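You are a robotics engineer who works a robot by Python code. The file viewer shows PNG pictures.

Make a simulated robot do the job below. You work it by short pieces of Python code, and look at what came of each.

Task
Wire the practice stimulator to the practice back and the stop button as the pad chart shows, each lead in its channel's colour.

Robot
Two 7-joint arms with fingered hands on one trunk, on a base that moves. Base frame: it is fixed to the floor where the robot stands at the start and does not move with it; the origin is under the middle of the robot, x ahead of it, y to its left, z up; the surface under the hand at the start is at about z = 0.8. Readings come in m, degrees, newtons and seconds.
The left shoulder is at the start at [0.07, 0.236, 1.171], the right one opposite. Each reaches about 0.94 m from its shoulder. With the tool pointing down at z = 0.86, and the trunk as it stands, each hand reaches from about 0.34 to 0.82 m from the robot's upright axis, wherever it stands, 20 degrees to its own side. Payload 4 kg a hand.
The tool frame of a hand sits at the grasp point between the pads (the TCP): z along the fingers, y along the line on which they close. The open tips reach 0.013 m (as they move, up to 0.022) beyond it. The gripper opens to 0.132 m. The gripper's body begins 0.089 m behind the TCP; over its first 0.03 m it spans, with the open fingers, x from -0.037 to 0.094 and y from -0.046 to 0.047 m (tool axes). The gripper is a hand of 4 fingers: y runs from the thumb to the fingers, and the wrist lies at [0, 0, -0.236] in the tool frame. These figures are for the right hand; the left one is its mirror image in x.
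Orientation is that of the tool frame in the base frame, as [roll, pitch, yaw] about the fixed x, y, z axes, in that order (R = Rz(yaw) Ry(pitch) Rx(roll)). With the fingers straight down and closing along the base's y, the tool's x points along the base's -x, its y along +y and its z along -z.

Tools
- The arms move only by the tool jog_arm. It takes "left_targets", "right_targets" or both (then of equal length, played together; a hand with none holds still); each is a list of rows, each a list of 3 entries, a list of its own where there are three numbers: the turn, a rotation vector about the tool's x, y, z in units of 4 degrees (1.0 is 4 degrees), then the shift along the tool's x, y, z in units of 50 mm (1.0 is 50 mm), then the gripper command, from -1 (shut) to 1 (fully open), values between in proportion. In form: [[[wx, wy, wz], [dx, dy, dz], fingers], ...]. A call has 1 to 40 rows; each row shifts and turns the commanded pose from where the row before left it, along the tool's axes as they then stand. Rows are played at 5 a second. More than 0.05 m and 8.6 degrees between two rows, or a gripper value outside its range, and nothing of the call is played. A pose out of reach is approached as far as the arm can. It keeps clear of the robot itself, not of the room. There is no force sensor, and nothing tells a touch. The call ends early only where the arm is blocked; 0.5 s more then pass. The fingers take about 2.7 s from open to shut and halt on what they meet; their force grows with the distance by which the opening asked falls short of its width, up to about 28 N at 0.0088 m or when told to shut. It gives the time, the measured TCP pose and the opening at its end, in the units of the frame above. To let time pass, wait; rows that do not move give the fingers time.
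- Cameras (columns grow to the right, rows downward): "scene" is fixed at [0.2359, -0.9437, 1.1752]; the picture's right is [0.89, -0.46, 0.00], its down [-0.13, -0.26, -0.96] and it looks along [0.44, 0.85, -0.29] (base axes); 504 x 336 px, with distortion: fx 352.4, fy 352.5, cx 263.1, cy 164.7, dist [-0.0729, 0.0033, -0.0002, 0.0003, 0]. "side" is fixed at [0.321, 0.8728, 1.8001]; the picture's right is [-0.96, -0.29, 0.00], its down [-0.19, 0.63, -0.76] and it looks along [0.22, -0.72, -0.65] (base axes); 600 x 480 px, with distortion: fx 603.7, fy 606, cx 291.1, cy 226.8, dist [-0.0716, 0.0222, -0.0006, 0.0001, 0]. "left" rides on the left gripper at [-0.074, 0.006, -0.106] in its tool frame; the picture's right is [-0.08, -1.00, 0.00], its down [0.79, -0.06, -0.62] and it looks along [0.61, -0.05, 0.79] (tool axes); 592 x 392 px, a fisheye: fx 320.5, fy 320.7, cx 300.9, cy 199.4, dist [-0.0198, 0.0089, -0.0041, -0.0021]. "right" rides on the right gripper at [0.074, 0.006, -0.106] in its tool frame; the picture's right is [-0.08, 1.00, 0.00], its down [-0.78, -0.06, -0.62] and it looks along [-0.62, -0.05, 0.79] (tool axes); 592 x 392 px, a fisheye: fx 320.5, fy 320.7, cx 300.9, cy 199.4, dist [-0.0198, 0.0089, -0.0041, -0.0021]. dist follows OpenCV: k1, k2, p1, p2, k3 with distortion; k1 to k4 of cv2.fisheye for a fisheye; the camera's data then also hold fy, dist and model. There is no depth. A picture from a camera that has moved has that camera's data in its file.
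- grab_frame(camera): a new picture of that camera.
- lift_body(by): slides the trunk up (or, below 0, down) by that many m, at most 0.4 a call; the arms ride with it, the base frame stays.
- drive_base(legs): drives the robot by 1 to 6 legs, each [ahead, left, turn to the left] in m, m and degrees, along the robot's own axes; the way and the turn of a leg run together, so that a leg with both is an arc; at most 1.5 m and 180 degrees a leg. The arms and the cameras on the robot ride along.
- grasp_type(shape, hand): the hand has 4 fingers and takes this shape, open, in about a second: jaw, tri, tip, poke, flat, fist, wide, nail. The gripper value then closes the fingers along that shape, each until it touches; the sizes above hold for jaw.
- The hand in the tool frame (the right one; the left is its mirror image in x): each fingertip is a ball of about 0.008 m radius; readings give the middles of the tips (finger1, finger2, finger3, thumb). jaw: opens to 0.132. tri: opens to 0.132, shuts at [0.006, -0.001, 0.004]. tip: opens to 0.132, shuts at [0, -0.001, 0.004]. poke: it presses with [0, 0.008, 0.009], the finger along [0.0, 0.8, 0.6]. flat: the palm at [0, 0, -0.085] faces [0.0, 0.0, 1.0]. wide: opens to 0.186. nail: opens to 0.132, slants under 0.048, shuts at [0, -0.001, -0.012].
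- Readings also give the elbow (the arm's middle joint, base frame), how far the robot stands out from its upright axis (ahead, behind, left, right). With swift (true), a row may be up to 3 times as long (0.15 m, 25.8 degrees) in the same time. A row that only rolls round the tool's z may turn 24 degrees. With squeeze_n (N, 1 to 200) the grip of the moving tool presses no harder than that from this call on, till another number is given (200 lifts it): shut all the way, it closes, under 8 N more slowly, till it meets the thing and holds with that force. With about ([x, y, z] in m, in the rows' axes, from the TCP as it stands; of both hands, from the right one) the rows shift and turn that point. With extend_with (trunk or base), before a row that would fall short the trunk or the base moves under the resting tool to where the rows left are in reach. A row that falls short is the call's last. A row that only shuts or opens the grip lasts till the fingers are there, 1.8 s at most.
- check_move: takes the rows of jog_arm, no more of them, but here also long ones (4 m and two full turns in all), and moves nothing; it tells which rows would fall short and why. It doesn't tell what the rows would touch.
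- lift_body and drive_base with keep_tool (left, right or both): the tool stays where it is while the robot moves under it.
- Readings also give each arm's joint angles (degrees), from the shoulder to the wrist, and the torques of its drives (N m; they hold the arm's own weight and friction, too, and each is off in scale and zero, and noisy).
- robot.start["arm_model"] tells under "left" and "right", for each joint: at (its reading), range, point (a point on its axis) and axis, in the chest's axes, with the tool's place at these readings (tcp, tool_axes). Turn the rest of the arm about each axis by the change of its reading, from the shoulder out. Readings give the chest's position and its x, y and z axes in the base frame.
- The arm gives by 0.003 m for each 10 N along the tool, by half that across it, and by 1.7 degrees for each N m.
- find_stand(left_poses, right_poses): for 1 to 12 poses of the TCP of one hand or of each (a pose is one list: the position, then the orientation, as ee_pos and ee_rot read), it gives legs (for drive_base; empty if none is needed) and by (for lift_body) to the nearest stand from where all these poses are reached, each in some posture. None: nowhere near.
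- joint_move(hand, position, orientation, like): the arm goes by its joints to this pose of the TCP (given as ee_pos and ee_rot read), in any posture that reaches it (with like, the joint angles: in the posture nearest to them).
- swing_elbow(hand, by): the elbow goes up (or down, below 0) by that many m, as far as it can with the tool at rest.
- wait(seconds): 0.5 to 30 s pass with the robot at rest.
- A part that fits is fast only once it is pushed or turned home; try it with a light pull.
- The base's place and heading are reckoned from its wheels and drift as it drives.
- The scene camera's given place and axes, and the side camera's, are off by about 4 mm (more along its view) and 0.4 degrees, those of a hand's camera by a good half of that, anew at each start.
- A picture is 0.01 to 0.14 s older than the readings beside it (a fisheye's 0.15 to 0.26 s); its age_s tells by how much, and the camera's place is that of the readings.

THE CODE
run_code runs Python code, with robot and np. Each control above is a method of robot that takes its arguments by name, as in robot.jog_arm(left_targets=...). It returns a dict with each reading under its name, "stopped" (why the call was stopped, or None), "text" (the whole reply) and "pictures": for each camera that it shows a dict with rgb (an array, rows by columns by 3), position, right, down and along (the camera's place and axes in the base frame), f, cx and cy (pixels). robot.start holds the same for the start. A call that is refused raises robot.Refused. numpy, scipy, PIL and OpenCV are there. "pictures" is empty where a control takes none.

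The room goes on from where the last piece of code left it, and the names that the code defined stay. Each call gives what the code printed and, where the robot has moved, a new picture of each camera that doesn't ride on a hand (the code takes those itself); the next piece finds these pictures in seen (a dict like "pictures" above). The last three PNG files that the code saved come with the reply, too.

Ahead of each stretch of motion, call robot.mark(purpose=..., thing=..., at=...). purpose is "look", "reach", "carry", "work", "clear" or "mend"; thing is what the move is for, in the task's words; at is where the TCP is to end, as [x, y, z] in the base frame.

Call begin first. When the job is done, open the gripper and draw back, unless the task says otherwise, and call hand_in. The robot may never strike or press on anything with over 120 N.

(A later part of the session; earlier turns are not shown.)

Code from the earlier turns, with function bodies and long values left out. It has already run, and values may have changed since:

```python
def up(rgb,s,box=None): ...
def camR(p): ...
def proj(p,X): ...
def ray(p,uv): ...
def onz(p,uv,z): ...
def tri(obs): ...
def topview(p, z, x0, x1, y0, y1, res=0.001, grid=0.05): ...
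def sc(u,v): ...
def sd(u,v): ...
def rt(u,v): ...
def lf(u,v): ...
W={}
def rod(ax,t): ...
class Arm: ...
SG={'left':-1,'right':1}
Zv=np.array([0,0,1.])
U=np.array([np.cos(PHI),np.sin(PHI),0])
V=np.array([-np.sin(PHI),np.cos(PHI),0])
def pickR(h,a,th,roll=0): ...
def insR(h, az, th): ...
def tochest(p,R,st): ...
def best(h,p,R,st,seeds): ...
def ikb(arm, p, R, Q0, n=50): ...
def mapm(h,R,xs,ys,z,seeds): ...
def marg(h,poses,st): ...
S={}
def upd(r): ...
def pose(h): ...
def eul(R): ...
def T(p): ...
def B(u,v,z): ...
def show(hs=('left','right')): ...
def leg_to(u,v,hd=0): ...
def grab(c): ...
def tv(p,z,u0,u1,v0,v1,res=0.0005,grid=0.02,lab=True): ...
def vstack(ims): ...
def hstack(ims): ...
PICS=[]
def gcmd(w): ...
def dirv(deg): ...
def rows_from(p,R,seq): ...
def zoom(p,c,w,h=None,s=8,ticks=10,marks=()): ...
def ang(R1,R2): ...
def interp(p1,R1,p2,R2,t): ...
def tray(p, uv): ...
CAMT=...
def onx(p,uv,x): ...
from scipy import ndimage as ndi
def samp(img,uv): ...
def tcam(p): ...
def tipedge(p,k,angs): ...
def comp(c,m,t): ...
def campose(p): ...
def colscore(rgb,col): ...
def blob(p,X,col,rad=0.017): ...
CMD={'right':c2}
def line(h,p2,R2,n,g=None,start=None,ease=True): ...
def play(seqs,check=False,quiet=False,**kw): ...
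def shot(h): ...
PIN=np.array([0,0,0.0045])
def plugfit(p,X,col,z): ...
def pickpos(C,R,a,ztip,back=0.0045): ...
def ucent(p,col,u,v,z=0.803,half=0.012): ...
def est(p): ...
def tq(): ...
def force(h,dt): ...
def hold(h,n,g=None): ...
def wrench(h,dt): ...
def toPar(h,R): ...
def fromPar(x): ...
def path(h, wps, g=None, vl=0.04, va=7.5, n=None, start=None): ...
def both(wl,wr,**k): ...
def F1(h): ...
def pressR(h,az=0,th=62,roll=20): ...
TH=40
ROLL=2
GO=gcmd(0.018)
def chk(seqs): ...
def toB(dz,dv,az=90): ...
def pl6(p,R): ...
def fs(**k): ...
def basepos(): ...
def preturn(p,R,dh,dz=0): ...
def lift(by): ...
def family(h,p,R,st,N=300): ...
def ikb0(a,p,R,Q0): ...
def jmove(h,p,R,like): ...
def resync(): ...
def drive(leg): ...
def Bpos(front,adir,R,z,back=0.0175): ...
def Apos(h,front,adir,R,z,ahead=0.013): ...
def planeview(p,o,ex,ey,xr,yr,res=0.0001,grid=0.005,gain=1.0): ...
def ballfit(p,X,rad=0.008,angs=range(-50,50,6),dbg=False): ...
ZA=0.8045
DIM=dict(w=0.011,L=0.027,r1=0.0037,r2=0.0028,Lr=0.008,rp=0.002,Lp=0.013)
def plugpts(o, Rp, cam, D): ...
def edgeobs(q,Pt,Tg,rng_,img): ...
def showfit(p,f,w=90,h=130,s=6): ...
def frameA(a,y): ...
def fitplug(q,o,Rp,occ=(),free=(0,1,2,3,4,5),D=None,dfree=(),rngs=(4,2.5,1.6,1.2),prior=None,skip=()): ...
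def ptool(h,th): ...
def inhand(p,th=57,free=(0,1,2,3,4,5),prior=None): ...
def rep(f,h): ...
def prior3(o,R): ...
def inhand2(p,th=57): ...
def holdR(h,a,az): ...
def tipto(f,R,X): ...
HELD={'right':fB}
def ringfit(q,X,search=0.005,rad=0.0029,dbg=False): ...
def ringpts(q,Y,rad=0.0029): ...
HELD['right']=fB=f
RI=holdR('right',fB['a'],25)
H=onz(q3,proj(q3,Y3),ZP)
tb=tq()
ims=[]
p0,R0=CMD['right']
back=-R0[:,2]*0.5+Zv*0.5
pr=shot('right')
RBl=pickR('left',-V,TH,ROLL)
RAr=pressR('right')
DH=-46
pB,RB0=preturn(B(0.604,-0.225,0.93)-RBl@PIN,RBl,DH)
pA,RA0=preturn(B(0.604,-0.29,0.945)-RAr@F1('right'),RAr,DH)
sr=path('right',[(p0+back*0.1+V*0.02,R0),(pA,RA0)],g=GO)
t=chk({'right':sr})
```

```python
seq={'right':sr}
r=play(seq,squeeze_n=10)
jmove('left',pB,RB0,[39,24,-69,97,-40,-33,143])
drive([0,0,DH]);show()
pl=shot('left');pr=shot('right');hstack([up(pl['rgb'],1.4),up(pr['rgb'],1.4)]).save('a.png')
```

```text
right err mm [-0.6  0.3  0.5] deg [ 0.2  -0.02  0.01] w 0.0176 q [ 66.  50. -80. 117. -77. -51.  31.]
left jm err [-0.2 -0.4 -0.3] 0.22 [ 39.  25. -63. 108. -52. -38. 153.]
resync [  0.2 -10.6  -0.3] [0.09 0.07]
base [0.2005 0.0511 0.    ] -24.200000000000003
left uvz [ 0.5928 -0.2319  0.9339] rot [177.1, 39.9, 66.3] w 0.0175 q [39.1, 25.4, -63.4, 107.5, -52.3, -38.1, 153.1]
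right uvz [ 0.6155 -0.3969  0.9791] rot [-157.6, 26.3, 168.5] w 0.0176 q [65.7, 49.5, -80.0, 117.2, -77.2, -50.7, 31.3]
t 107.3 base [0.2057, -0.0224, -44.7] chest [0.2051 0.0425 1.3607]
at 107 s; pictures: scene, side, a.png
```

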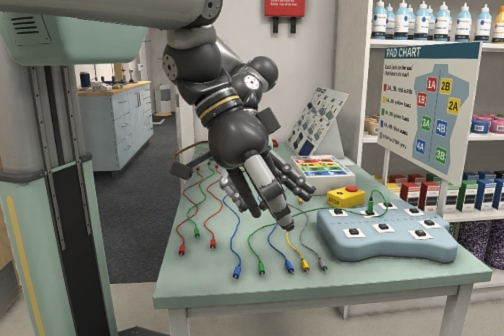

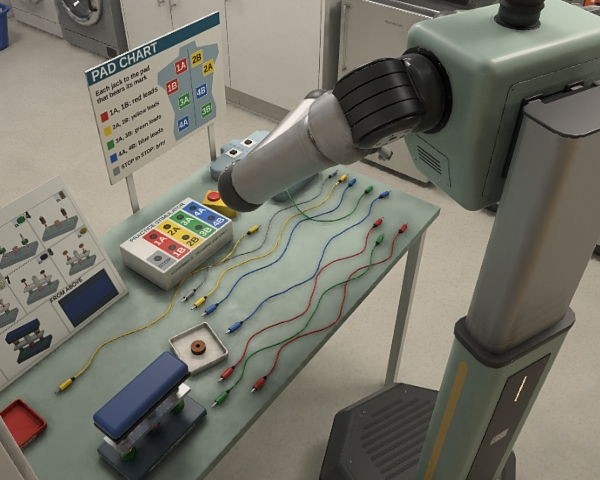

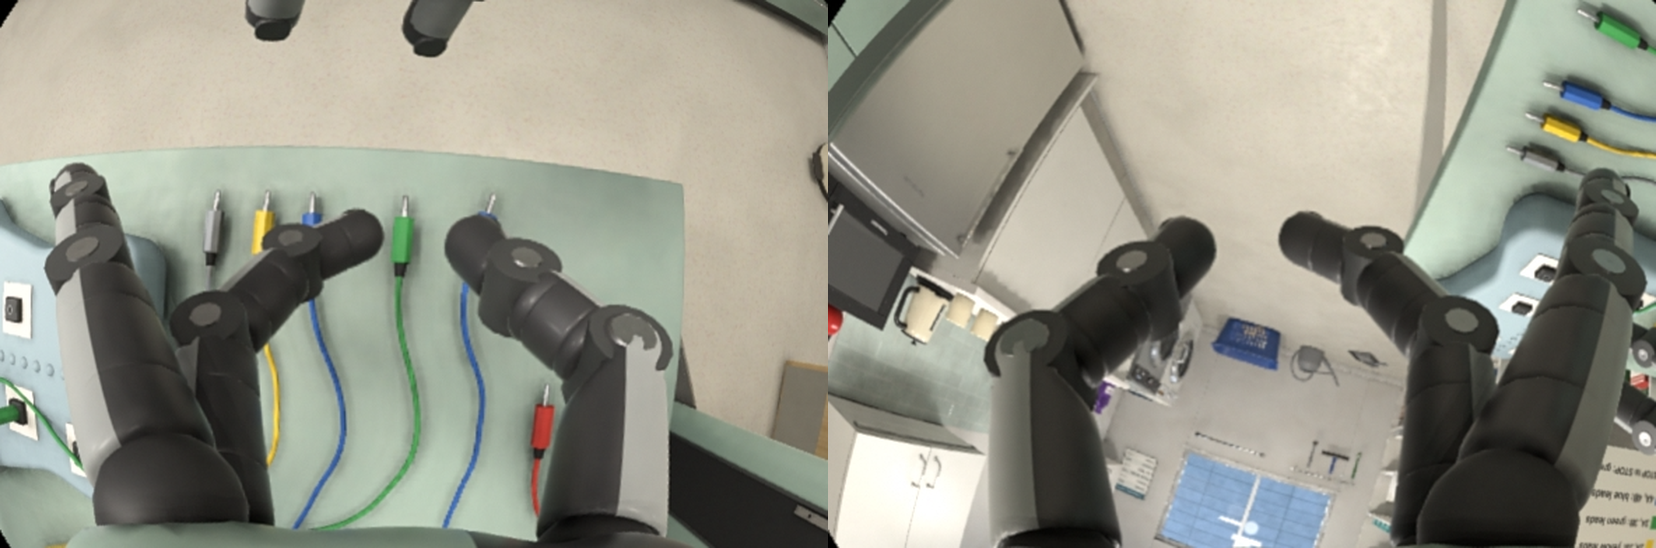

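```python
for h,dr in(('left',0.0018),('right',0.00045)):
    M=camR(CAMT[h]);CAMT[h]['position']=np.array([0.074*SG[h],0.006,-0.106])+M[0]*dr+M[1]*0.0011
OTH={'left':'right','right':'left'}
def locplug(p,X,col,ad,z=None,fine=True,skip=(4,5)):
    z=z or ZA;q=est(p);X=X.copy();X[2]=z
    if col!='k':
        C,a,sz=plugfit(q,X,col,z);d=dirv(a);d=d*np.sign(d@ad)
    else: C,d,sz=X,ad,np.array([0.011,0.027])
    f=None
    if fine:
        f=fitplug(q,C+d*0.0134,frameA(d,np.cross(Zv,d)),free=(0,1,5),skip=skip,rngs=(2.5,1.6,1.2) if col!='k' else (5,3,2,1.2));d=f['R'][:,0];C=f['o']-d*0.0134
    print(' plug',T(C),'dir',round(np.degrees(np.arctan2(d@V,d@U)),1),'size',(sz*1000).round(1),'rms',f and round(f['rms'],2))
    return C,d,f
def ballA(hb,p):
    ha=OTH[hb];tip=CMD[ha][0]+CMD[ha][1]@F1(ha);q=est(p)
    far=proj(q,tip+CMD[hb][1][:,1]*0.005)-proj(q,tip);a0=np.degrees(np.arctan2(far[1],far[0]))
    x,pts=ballfit(p,tip,angs=np.arange(-40,41,5)+a0+8*SG[hb]);print(' ball off mm',(x*1000).round(1));return U*x[0]+V*x[1],pts,tip
PK={}
def pressFor(ha,d):
    az=np.degrees(np.arctan2(d@V,d@U))+90*SG[ha];az=(az+180)%360-180
    return pressR(ha,az)
def stage1(hb,X,col,ad,p=None,roll=None):
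    ha=OTH[hb];p=p or shot(hb);C,d,f=locplug(p,X,col,ad,fine=False);fr=C+d*0.0134
    RB=pickR(hb,d,TH,ROLL if roll is None else roll);RA=pressFor(ha,d)
    seq={hb:path(hb,[(Bpos(fr,d,RB,0.83,0.019),RB)],g=GO,vl=0.03),ha:path(ha,[(Apos(ha,fr,d,RA,0.83),RA)],g=GO,vl=0.03)}
    PK.update(hb=hb,ha=ha,C=C,d=d,col=col,RB=RB,RA=RA,roll=ROLL if roll is None else roll,offA=np.zeros(3))
    t=chk(seq)
    if not t.startswith('every'): print(t);return False
    r=play(seq);return not r['stopped']
def stage2():
    hb,ha=PK['hb'],PK['ha'];p=shot(hb);C,d,f=locplug(p,PK['C'],PK['col'],PK['d']);off,pts,tip=ballA(hb,p);fr=C+d*0.0134
    if np.linalg.norm(C-PK['C'])>0.006 or np.linalg.norm(off)>0.006: print('doubt');zoom(p,(296,150),160,150,5,20,marks=pts+list(f['pts'])).save('a.png');return False
    RB=pickR(hb,d,TH,PK['roll']) if ang(pickR(hb,d,TH,PK['roll']),PK['RB'])>2 else PK['RB'];RA=PK['RA'];PK.update(C=C,d=d,RB=RB,offA=off)
    b=Bpos(fr,d,RB,0.8115,0.019);tb=tq()
    r=play({hb:line(hb,b+[0,0,0.013],RB,1)+line(hb,b,RB,3,start=(b+[0,0,0.013],RB)),ha:line(ha,Apos(ha,fr,d,RA,0.8185)-off,RA,4)});print(' F',force(hb,tq()[hb]-tb[hb]))
    return True
def stage3():
    hb,ha=PK['hb'],PK['ha'];p=shot(hb);C,d,f=locplug(p,PK['C'],PK['col'],PK['d']);off,pts,tip=ballA(hb,p);fr=C+d*0.0134;RB=PK['RB'];RA=PK['RA']
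    b=Bpos(fr,d,RB,0.8115,0.019);a=Apos(ha,fr,d,RA,0.8185)-off;PK.update(C=C,d=d,b=b,a=a)
    print(' corr B',(T(b-CMD[hb][0])*1000).round(1),'A',(T(a-CMD[ha][0])*1000).round(1))
    q=est(p);PK['im']=zoom(dict(p,rgb=(255*(p['rgb']/255.)**0.7).astype(np.uint8)),(298,150),110,150,5,20,marks=pts+[proj(q,tip+off),proj(q,fr+d*0.013),proj(q,fr),proj(q,fr-d*0.0268)])
def press(sq=10,g=-1):
    hb,ha=PK['hb'],PK['ha'];a,b,RA,RB=PK['a'],PK['b'],PK['RA'],PK['RB']
    sa=[(a-[0,0,z],RA,GO) for z in(0.001,0.005,0.0082,0.0082,0.0082,0.0082)];sb=[(b,RB,GO)]*4+[(b,RB,g)]*2
    r=play({ha:sa,hb:sb},squeeze_n=sq);print(S[hb+'_fingertips']);p=shot(hb);f=inhand2(p);rep(f,hb);HELD[hb]=f;return p,f
if stage1('left',onz(est(pl),(288.5,171),ZA),'g',-V,pl) and stage2(): stage3();PK['im'].save('a.png')
```

```text
plug [ 0.6014 -0.2506  0.8045] dir -92.5 size [11.2 26.5] rms None
left err mm [ 0.3  1.2 -0.4] deg [-0.18  0.07  0.01] w 0.0175 q [ 34.  23. -69.  92. -36. -31. 134.]
right err mm [1.  0.2 0.2] deg [ 0.2  -0.21  0.08] w 0.0176 q [ 56.  45. -89. 106. -48. -59.  11.]
 plug [ 0.6055 -0.244   0.8045] dir -91.8 size [11.2 26.3] rms 0.32
 ball off mm [ 0.4 -2.5]
doubt
at 109 s; pictures: scene, side, a.png
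```

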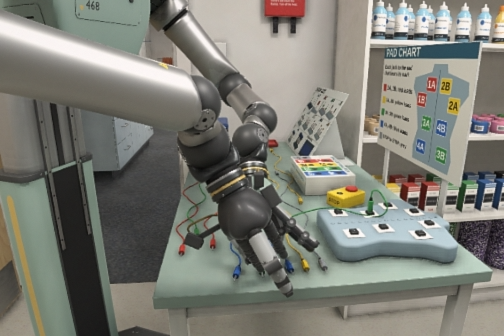

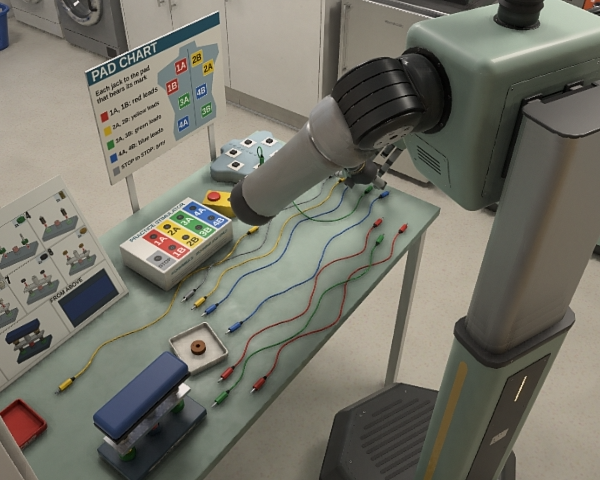

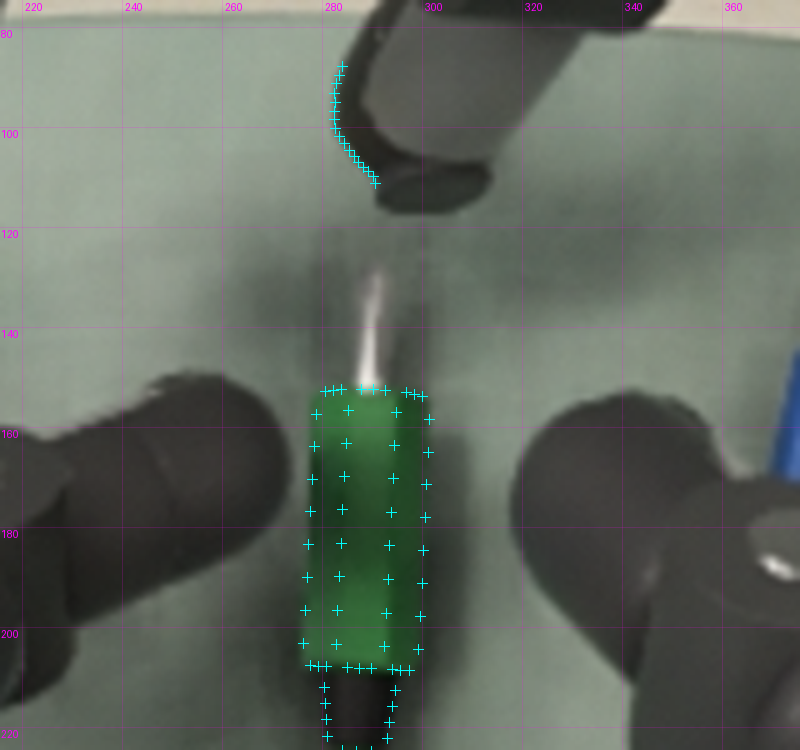

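```python
PK['C']=B(0.6055,-0.244,ZA)
if stage2(): stage3();PK['im'].save('a.png')
```

```text
plug [ 0.6055 -0.244   0.8045] dir -91.8 size [11.2 27.5] rms 0.37
 ball off mm [ 0.4 -2.6]
left err mm [-0.5 -0.   1. ] deg [-0.18  0.07  0.01] w 0.0175 q [ 33.  23. -69.  90. -34. -29. 132.]
right err mm [1.9 1.  0.2] deg [ 0.15 -0.24  0.  ] w 0.0176 q [ 55.  43. -90. 104. -45. -59.  10.]
 F [ 0.8 -3.1 -0.6]
 plug [ 0.6065 -0.2424  0.8045] dir -91.2 size [11.8 27. ] rms 0.57
 ball off mm [1.1 1. ]
 corr B [ 0.9  1.6 -0. ] A [ 0.5 -2.   0. ]
at 110 s; pictures: scene, side, a.png
```

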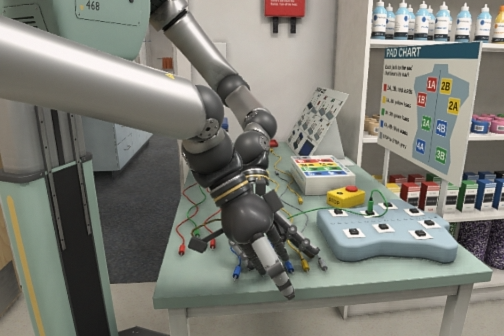

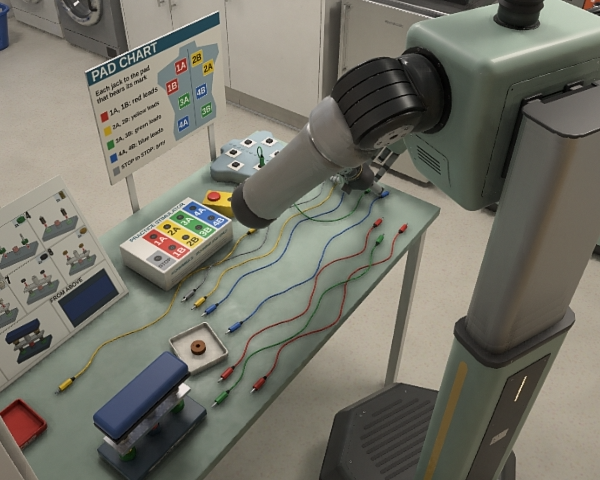

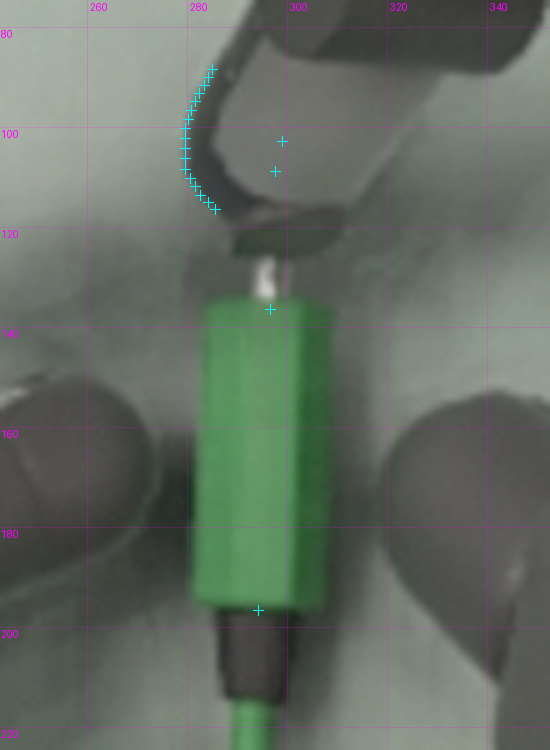

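```python
PK['b']=PK['b']-[0,0,0.0007]
p,f=press(12,gcmd(0.0025))
im1=showfit(p,f,90,130,5)
def liftoff(dz=0.04):
    hb,ha=PK['hb'],PK['ha']
    r=play({ha:line(ha,CMD[ha][0]+[0,0,dz+0.035],CMD[ha][1],6),hb:hold(hb,1)+line(hb,CMD[hb][0]+[0,0,dz],CMD[hb][1],5)});print(S[hb+'_fingertips'])
    p=shot(hb);pa=shot(ha);f=inhand2(p);rep(f,hb);HELD[hb]=f
    pc,Rc=p['cmd'];qa=est(pa);a=f['a'];o=f['tipc']-a*(DIM['Lp']-DIM['rp'])
    fA=fitplug(qa,pc+Rc@o,Rc@f['R'],occ=[(pc+Rc@np.array([0,-0.013,0.004]),0.012)],free=(0,2,3,4),skip=(3,6),rngs=(8,5,3,2,1.2))
    rep(dict(fA,o=Rc.T@(fA['o']-pc),R=Rc.T@fA['R']),hb);print('tipc',f['tipc'])
    return hstack([showfit(p,f,90,130,5),showfit(pa,fA,90,90,7)])
if S['left_grip_width']>0.0065:
    robot.mark(purpose='carry',thing='green lead',at=(W['j3A']+[0,0,0.02]).round(3).tolist())
    hstack([im1,liftoff()]).save('a.png')
else: im1.save('a.png')
```

```text
right err mm [ 0.9 -0.1  0.3] deg [ 0.14 -0.17  0.17] w 0.0176 q [ 55.  44. -91. 103. -42. -59.   8.]
left err mm [1.8 1.2 1.8] deg [-0.42  0.15  0.33] w 0.0078 q [ 33.  24. -69.  90. -33. -29. 131.]
[[-0.0229, 0.083, 0.0007], [-0.0001, 0.0114, 0.0047], [0.0228, 0.0898, -0.0023], [-0.0002, -0.0126, 0.0029]]
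pitch 61.1 yaw 0.5 pinch in plug frame mm [-19.3  -0.1  -3.1] tip [-18.9   0.3  32.1] rms 0.33 sd [0.5 0.1 0.7 0.9 0.7 0.2]
right err mm [ 1.2 -0.6 -0.1] deg [ 0.2  -0.3   0.12] w 0.0176 q [ 58.  44. -81. 111. -68. -58.  26.]
left err mm [-0.7  0.3  0.6] deg [-0.12  0.17  0.1 ] w 0.0082 q [ 35.  25. -67.  96. -39. -32. 138.]
[[-0.0231, 0.0787, 0.0032], [-0.0001, 0.0114, 0.0047], [0.023, 0.0884, -0.0018], [0.0, -0.0148, 0.0028]]
pitch 60.9 yaw 0.8 pinch in plug frame mm [-20.2   0.   -2.1] tip [-18.5   0.3  33.4] rms 0.23 sd [0.5 0.1 0.6 0.8 0.7 0.2]
pitch 65.3 yaw 0.4 pinch in plug frame mm [-23.5  -0.1   1.4] tip [-14.4   0.1  39.2] rms 0.45 sd [0.2 0.5 3.7 1.1]
tipc [-0.0156  0.0002  0.0364]
at 115 s; pictures: scene, side, a.png
```

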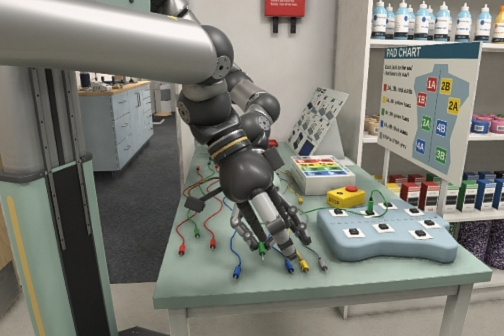

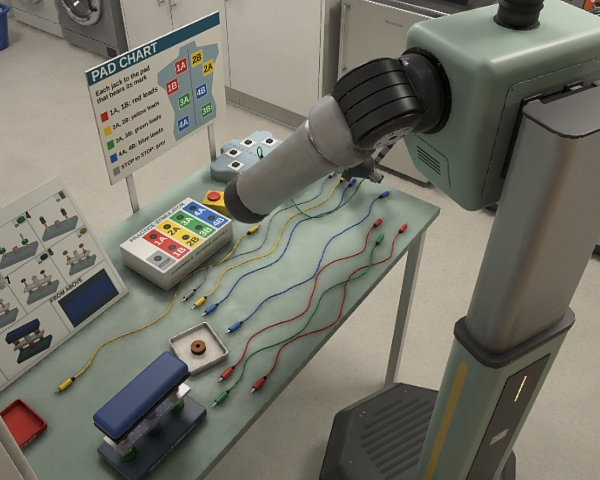

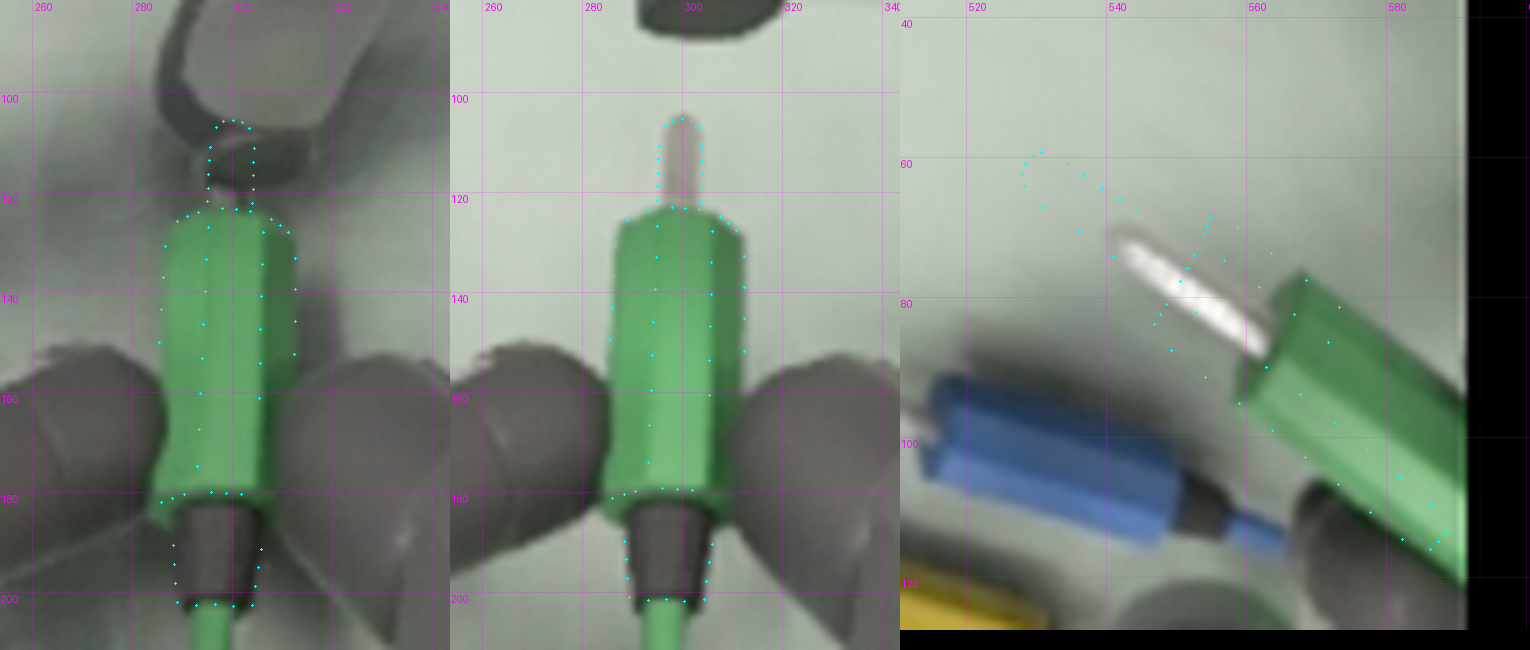

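```python
def sidefit(p,pa,f):
    pc,Rc=p['cmd'];qa=est(pa);a=f['a'];o=pc+Rc@(f['tipc']-a*(DIM['Lp']-DIM['rp']));Rp=Rc@f['R'];occ=[(pc+Rc@np.array([0,-0.013,0.004]),0.011)]
    img=qa['rgb'].astype(float);img=img/img.mean();g=sum(ndi.gaussian_gradient_magnitude(img[...,k],0.9)**2 for k in range(3))
    Pt,Tg,vis,G=plugpts(o,Rp,qa['position'],DIM);m=vis&np.isin(G,(0,1,4,5));best=(-1,)
    for s in np.arange(-8,8.1,0.5):
        for t in np.arange(-8,8.1,0.5):
            d=Rp[:,0]*s*1e-3+Rp[:,2]*t*1e-3;uv=proj(qa,Pt[m]+d);ok=(uv[:,0]>1)&(uv[:,0]<590);v=(np.sqrt(samp(g,uv))*ok).sum()/(ok.sum()+8)
            if v>best[0]:best=(v,d,s,t)
    fA=fitplug(qa,o+best[1],Rp,occ=occ,free=(0,2,3,4),skip=(3,6),rngs=(3,2,1.2));print('side shift',best[2:],end=' ')
    rep(dict(fA,o=Rc.T@(fA['o']-pc),R=Rc.T@fA['R']),p['h']);return fA
p,pa=PICS[-2],PICS[-1];f=HELD['left'];fA=sidefit(p,pa,f)
pc,Rc=p['cmd'];qa=est(pa)
im=showfit(pa,fA,110,110,8)
hstack([im,zoom(pa,(560,110),64,110,8,20,marks=[proj(qa,pc+Rc@np.array([0,0.0114,0.0047]))])]).save('a.png')
```

```text
side shift (np.float64(-7.5), np.float64(-1.5)) pitch 61.1 yaw 0.8 pinch in plug frame mm [-15.8   0.3   3.3] tip [-11.5   0.2  32.2] rms 0.42 sd [0.1 0.2 1.3 0.9]
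at 115 s; pictures: a.png
```

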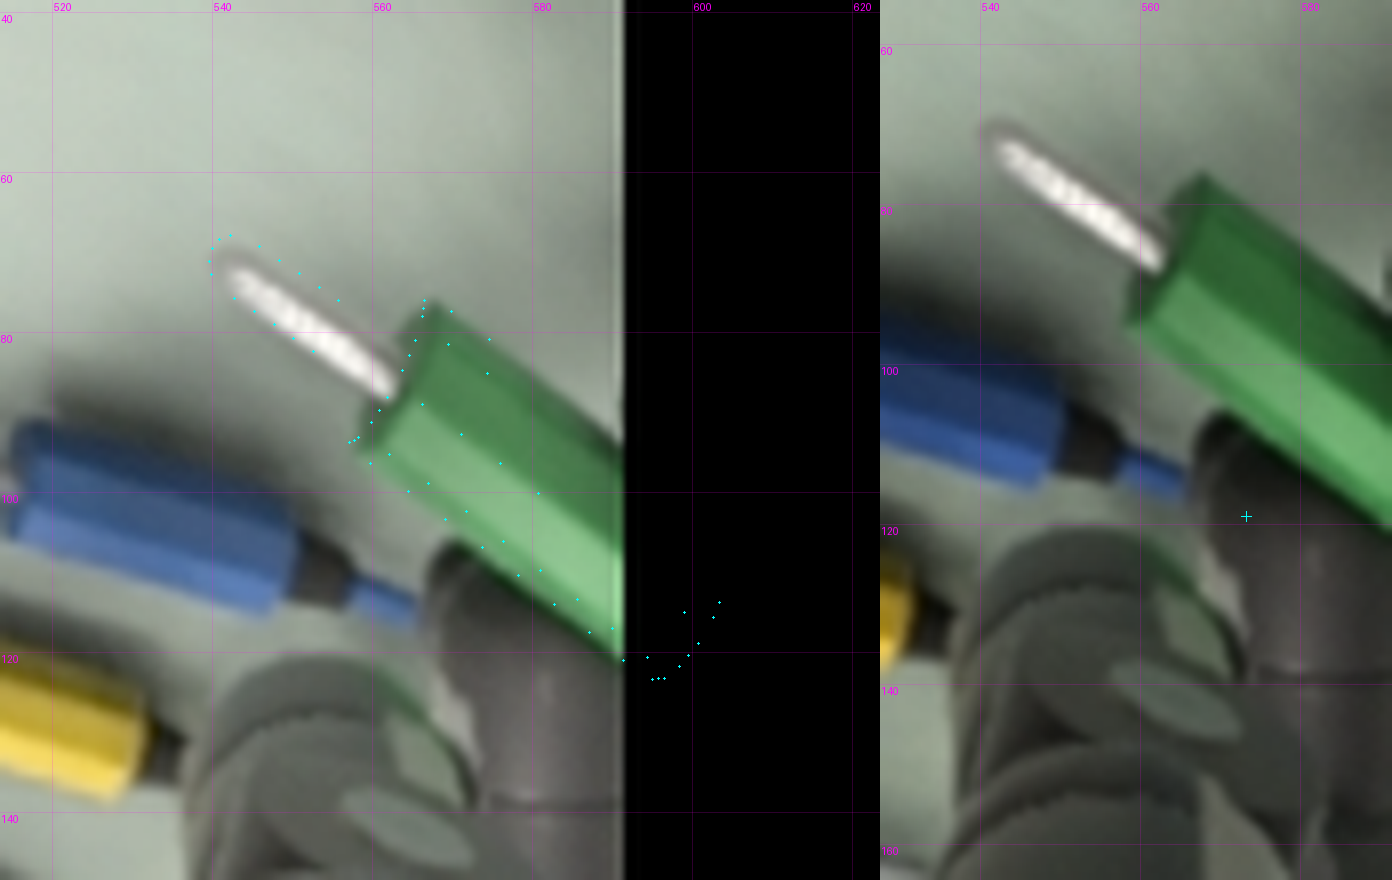

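```python
def inhand2(p,th=59):
    f=inhand(p,th);h=p['h'];cam=CAMT[h]['position'];a=f['R'][:,0];tip=f['o']+a*(DIM['Lp']-DIM['rp']);e3=np.cross(a,[0,1,0])*SG[h];d=tip-cam
    if 'off' not in PK:
        phi=np.arctan2(a[2],a[0]*SG[h])-np.radians(TH);k=((PIN-cam)@e3+0.001)/(d@e3);s=(cam+d*k-PIN)@a-0.012
        PK['off']=float(np.clip(-(0.0126-(0.0056*np.cos(phi)+s*np.sin(phi)-max(0,np.degrees(phi)-17.5)*0.0002)),-0.0025,0.001));print(' s',round(s*1000,1),'off',round(PK['off']*1000,1))
    k=((PIN-cam)@e3-PK['off'])/(d@e3);f['tipc']=cam+d*k;f['a']=a;return f
PK.pop('off',None);f=inhand2(p);HELD['left']=f;print(f['tipc'])
RI=holdR('left',f['a'],-10);sock=B(0.889,0.197,0.858)
pI=tipto(f,RI,sock+[0,0,0.05])
x0=toPar('left',CMD['left'][1]);x1=toPar('left',RI)
sl=path('left',[(B(0.78,-0.05,1.13),fromPar(x0*0.45+x1*0.55)),(B(0.93,0.13,1.13),RI),(B(0.925,0.2,1.0),RI),(pI,RI)])
t=chk({'left':sl});print(len(sl),t)
if t.startswith('every'):
    r=play({'left':sl});print(S['left_fingertips']);pl=shot('left');pl=shot('left');f=inhand2(pl);rep(f,'left');print(f['tipc'])
    up(pl['rgb'],2).save('a.png')
```

```text
s 22.7 off 0.0
[-0.0165  0.0002  0.034 ]
25 every row is in reach
left err mm [-0.7 -0.5  2.8] deg [-0.01  0.36 -0.06] w 0.0073 q [  90.   70. -115.  109.  -46.  -31.   44.]
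[[-0.0233, 0.0796, 0.0024], [-0.0001, 0.0114, 0.0047], [0.023, 0.0813, 0.0025], [0.0, -0.014, 0.0045]]
pitch 57.1 yaw 0.2 pinch in plug frame mm [-21.2   0.2  -0. ] tip [-19.1  -0.1  34.1] rms 0.3 sd [0.5 0.1 0.8 0.9 0.7 0.2]
[-0.0181 -0.0001  0.0324]
at 121 s; pictures: scene, side, a.png
```

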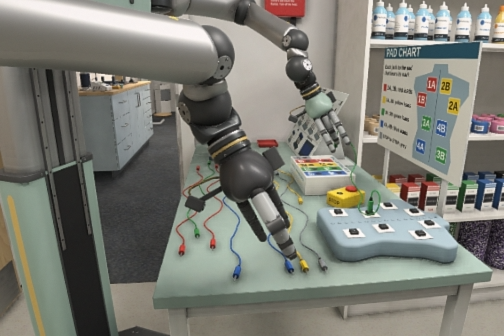

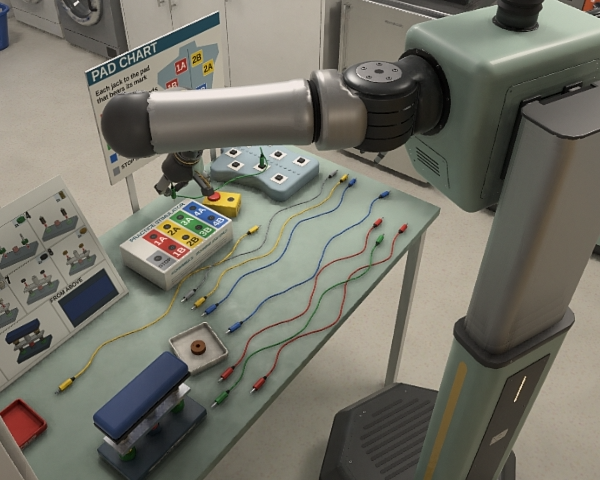

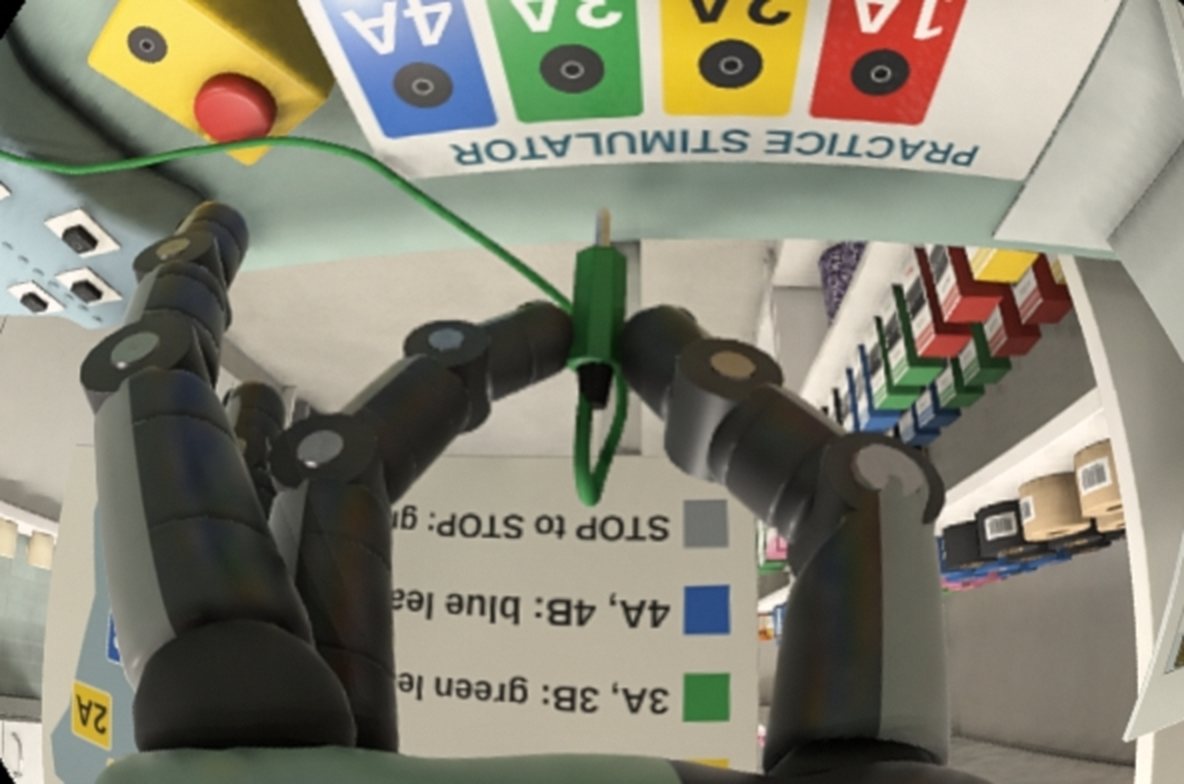

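```python
def inhand3(p,off=None,th=59):
    h=p['h'];off=PK['off'] if off is None else off
    pri=lambda o,R:[((PIN-o)@np.cross(R[:,0],[0,1,0])*SG[h]-off)*1000*15]
    q=tcam(p);a=ptool(h,th);e3=np.cross(a,[0,1,0])*SG[h]
    occ=[(np.array([0,0.012,0.005]),0.0088),(np.array([0,-0.0135,0.004]),0.0108)];best=None
    for s in (0.018,0.0205,0.023):
        f=fitplug(q,PIN+a*s-e3*off,frameA(a,np.array([0,1.,0])),occ=occ,prior=pri,rngs=(3.5,2,1.2));sc_=(f['w']*np.exp(-(np.linalg.norm(f['pts']-f['ob'],axis=1)/0.7)**2)).sum()
        if best is None or sc_>best[0]: best=(sc_,f)
    f=best[1];f['a']=f['R'][:,0];f['tipc']=f['o']+f['a']*(DIM['Lp']-DIM['rp']);return f
for i,off in ((47,-0.0019),(49,-0.0019),(51,-0.0019),(p['i'],0),(pl['i'],0)):
    if i==47 and PICS[i]['h']!='right': i=48 if PICS[48]['h']=='right' else 46
    f=inhand3(PICS[i],off);print(i,PICS[i]['h'],end=' ');rep(f,PICS[i]['h'])
HELD['left']=f
ZJ=0.858;q1=est(pl);Y1,c=ringfit(q1,onz(q1,(286,35),ZJ));print(T(Y1),c);uv1=proj(q1,Y1);p1=pl
```

```text
48 right pitch 54.9 yaw -1.1 pinch in plug frame mm [-19.8  -0.4  -1.9] tip [17.9 -0.2 33.3] rms 0.21 sd [0.  0.1 0.1 0.8 0.3 0.2]
49 right pitch 57.4 yaw -1.8 pinch in plug frame mm [-20.8  -0.5  -1.9] tip [17.1 -0.6 34.8] rms 0.27 sd [0.1 0.1 0.1 0.9 0.3 0.2]
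51 right pitch 53.5 yaw -2.0 pinch in plug frame mm [-20.   -0.5  -1.9] tip [18.7 -0.6 33. ] rms 0.27 sd [0.1 0.1 0.2 0.8 0.5 0.2]
72 left pitch 58.9 yaw 0.9 pinch in plug frame mm [-21.4   0.2  -0. ] tip [-18.3   0.3  34.8] rms 0.32 sd [0.1 0.1 0.1 0.9 0.3 0.2]
75 left pitch 59.9 yaw -0.1 pinch in plug frame mm [-21.9   0.2  -0. ] tip [-18.   -0.3  35.5] rms 0.28 sd [0.1 0.1 0.1 1.1 0.3 0.2]
[0.8834 0.1884 0.858 ] 0.8666685223579407
at 121 s; pictures: none, as the robot has not moved
```

```python
def held(p,pitch=None,off=None):
    h=p['h'];pitch=PK['pitch'] if pitch is None else pitch;off=PK['off'] if off is None else off
    f=inhand(p,pitch);a0=f['R'][:,0];cam=CAMT[h]['position'];d=f['o']+a0*(DIM['Lp']-DIM['rp'])-cam
    a=ptool(h,pitch);a[1]=a0[1];a/=np.linalg.norm(a);e3=np.cross(a,[0,1,0])*SG[h];k=((PIN-cam)@e3-off)/(d@e3)
    f['tipc']=cam+d*k;f['a']=a;print(' held tip',(f['tipc']*1000).round(1),'mono pitch',round(np.degrees(np.arctan2(a0[2],a0[0]*SG[h])),1),'yaw',round(np.degrees(np.arcsin(a[1])),1),'px',proj(tcam(p),f['tipc']).round(1));return f
PK['pitch']=60.5;PK['off']=-0.0003
held(p);f=held(pl);HELD['left']=f;RI=holdR('left',f['a'],-10)
r=play({'left':line('left',tipto(f,RI,Y1+[0,0,0.007]),RI,5)});pl=shot('left');pl=shot('left');q2=est(pl)
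Y2,c=ringfit(q2,Y1,0.007);print(T(Y2),c);uv2=proj(q2,Y2)
for dv in (0,0.044,0.088,-0.044):
    a1,c1=ringfit(q1,Y1+V*dv);a2,c2=ringfit(q2,Y2+V*dv);X,e=tri([(q1,proj(q1,a1)),(q2,proj(q2,a2))]);print(dv,round(c1,2),round(c2,2),T(X),e,T(tri([(p1,proj(q1,a1)),(pl,proj(q2,a2))])[0]))
hstack([zoom(pl,(298,110),110,120,6,10,marks=ringpts(q2,Y2)),up(pl['rgb'],1.4)]).save('a.png')
```

```text
held tip [-16.5   0.2  34.2] mono pitch 60.8 yaw 0.8 px [299.8 109.5]
 held tip [-17.   -0.2  35.1] mono pitch 57.2 yaw 0.2 px [300.7 107.9]
left err mm [-0.2  0.8 -0.3] deg [ 0.21 -0.1   0.01] w 0.0073 q [  84.   67. -116.  105.  -39.  -32.   43.]
[0.883  0.1889 0.858 ] 0.8614851236343384
0 0.87 0.86 [0.884  0.1885 0.8572] [array([ 0.4, -0.1]), array([-0.5,  0.1])] [0.8896 0.1841 0.8513]
0.044 0.88 0.86 [0.8844 0.2329 0.8575] [array([ 0.5, -0.2]), array([-0.6,  0.2])] [0.8888 0.2303 0.8527]
0.088 0.85 0.83 [0.8857 0.2775 0.8568] [array([ 0.4, -0.2]), array([-0.4,  0.2])] [0.8894 0.276  0.8528]
-0.044 0.85 0.88 [0.883  0.1441 0.8577] [array([ 0.3, -0. ]), array([-0.3,  0. ])] [0.8899 0.137  0.8504]
at 122 s; pictures: scene, side, a.png
```

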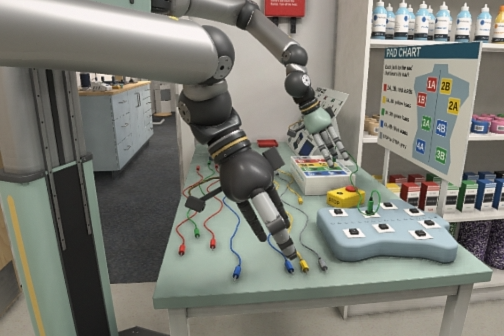

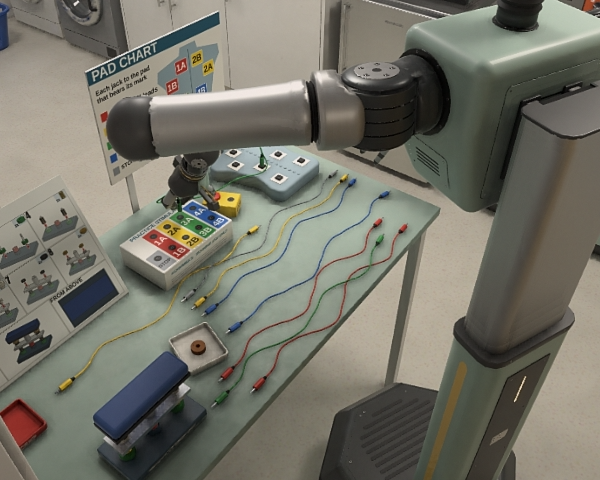

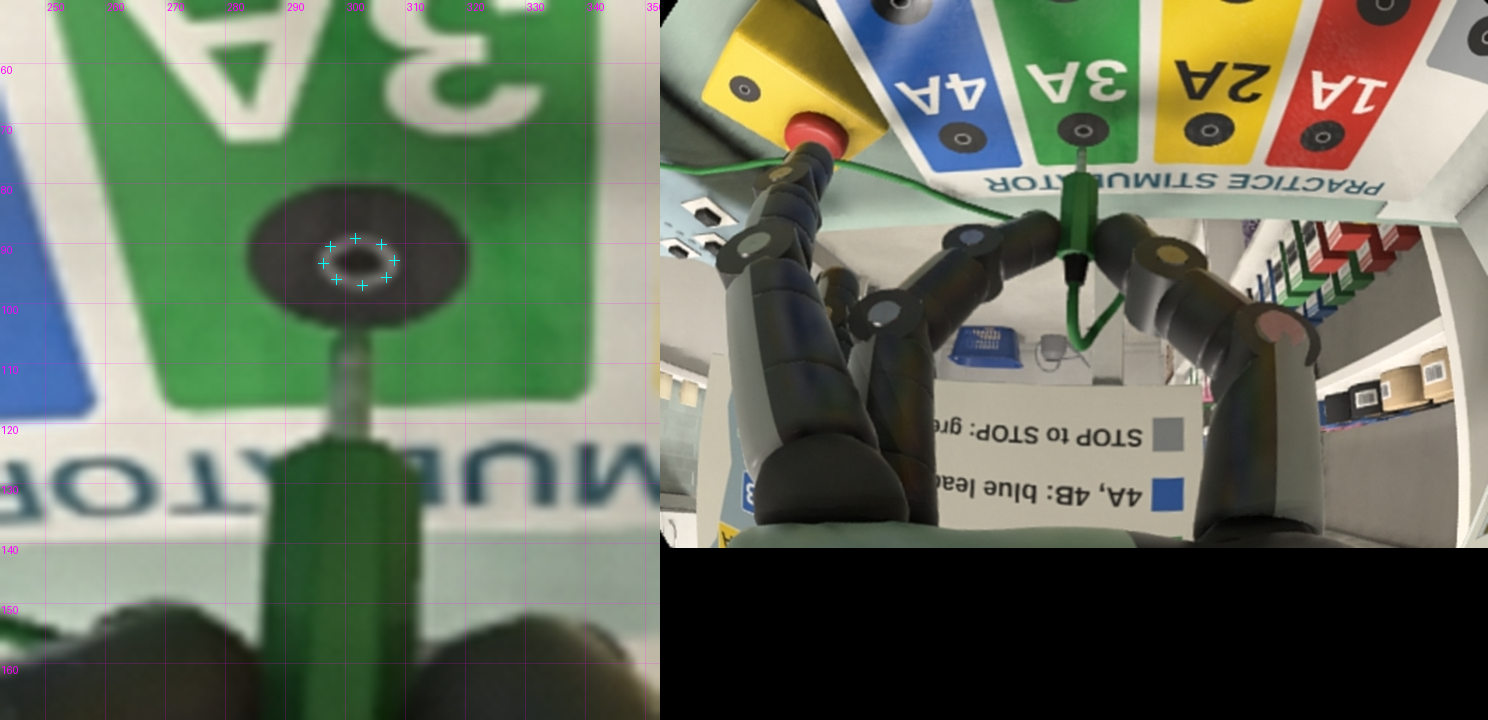

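```python
def stepin(h,H,RI,dzs,fmax=99,base=True,sq=None,w=56):
    ims=[];f=HELD[h];kw={'squeeze_n':sq} if sq else {}
    for k,dz in enumerate(dzs):
        tg=tipto(f,RI,H+[0,0,dz]);n=max(1,int(np.ceil(np.linalg.norm(tg-CMD[h][0])/0.004)))
        r=play({h:line(h,tg,RI,n,ease=False)},quiet=True,**kw);t2=tq()[h]
        if k==0 and base: PK['tb']=t2
        F=force(h,t2-PK['tb']);p=shot(h);p=shot(h);print(dz,F,(T(pose(h)[0]-CMD[h][0])*1000).round(1),S[h+'_grip_width'])
        ims.append(zoom(dict(p,rgb=(255*(p['rgb']/255.)**0.7).astype(np.uint8)),(299,140),w,120,5,10))
        if F[2]>fmax: break
    return ims,F
ZJ=0.8575;H=onz(q2,uv2,ZJ);print(T(H))
robot.mark(purpose='work',thing='green lead into jack 3A',at=tipto(f,RI,H-[0,0,0.014]).round(3).tolist())
ims,F=stepin('left',H,RI,(0.002,-0.002,-0.005),3.5)
hstack(ims).save('a.png')
```

```text
[0.8836 0.1888 0.8575]
0.002 [0. 0. 0.] [-0.5 -0.8  1.5] 0.0073
-0.002 [0.6 0.6 1.5] [-0.7 -0.8  1.6] 0.0072
-0.005 [ 1.4 -0.2  0.4] [-1.2 -1.5  1.6] 0.0067
at 126 s; pictures: scene, side, a.png
```

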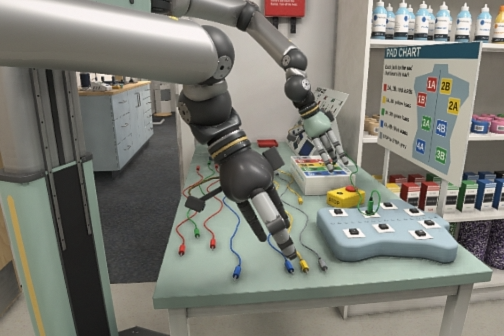

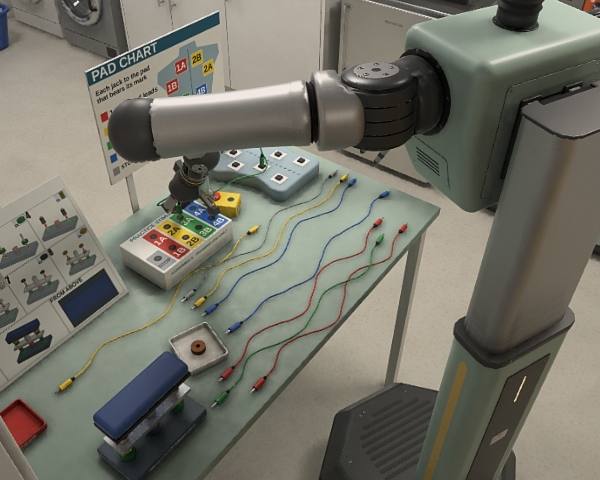

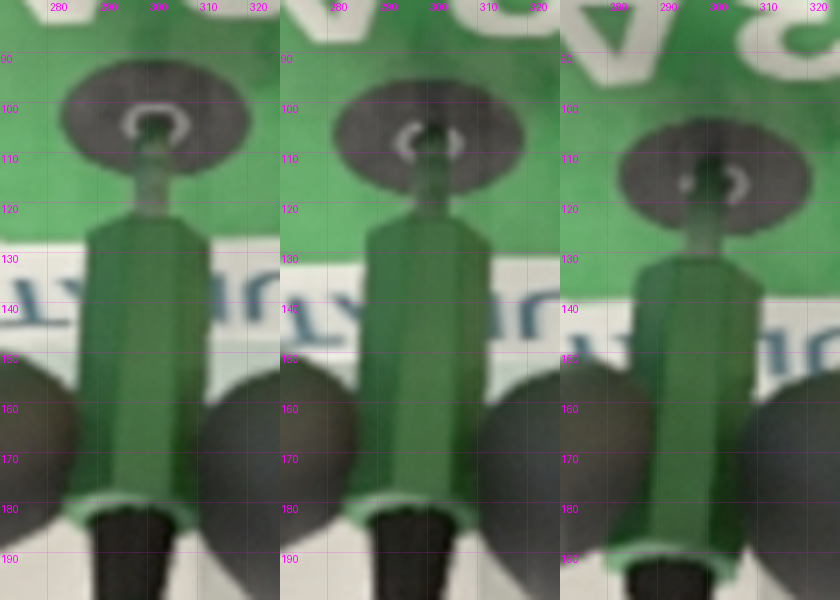

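```python
ims=[]
for p in (PICS[-5],PICS[-3],PICS[-1]):
    h='left';q=tcam(p);best=None
    occ=[(np.array([0,0.011,0.005]),0.0088),(np.array([0,-0.0125,0.004]),0.0108)]
    for th in (50,56,62):
      for s in (0.016,0.019,0.022):
        a=ptool(h,th);f=fitplug(q,PIN+a*s,frameA(a,np.array([0,1.,0])),occ=occ,rngs=(4,2.5,1.5,1.2),skip=(4,5));sc_=(f['w']*np.exp(-(np.linalg.norm(f['pts']-f['ob'],axis=1)/0.7)**2)).sum()
        if best is None or sc_>best[0]: best=(sc_,f)
    f=best[1];rep(f,h);ims.append(showfit(p,f,60,130,8));Y,c=ringfit(est(p),H,0.004);print(T(Y),c,proj(est(p),Y))
hstack(ims).save('a.png')
```

```text
pitch 54.0 yaw 0.3 pinch in plug frame mm [-22.9   0.5   3.5] tip [-18.8  -0.1  36.4] rms 0.35 sd [0.7 0.1 1.  1.  1.3 0.3]
[0.886  0.1889 0.8575] 0.7575051188468933 [301.7454 104.6139]
pitch 54.4 yaw 0.3 pinch in plug frame mm [-22.6   0.4   2.8] tip [-19.   -0.2  35.9] rms 0.27 sd [0.7 0.1 1.  1.  1.3 0.2]
[0.8838 0.1886 0.8575] 0.5144491195678711 [300.3343 108.1718]
pitch 59.1 yaw -1.8 pinch in plug frame mm [-18.1  -1.    1.2] tip [-15.5  -0.   32.6] rms 0.24 sd [0.8 0.1 1.  1.  1.2 0.2]
[0.8865 0.1888 0.8575] 0.3653924763202667 [301.1444 116.5679]
at 126 s; pictures: a.png
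```

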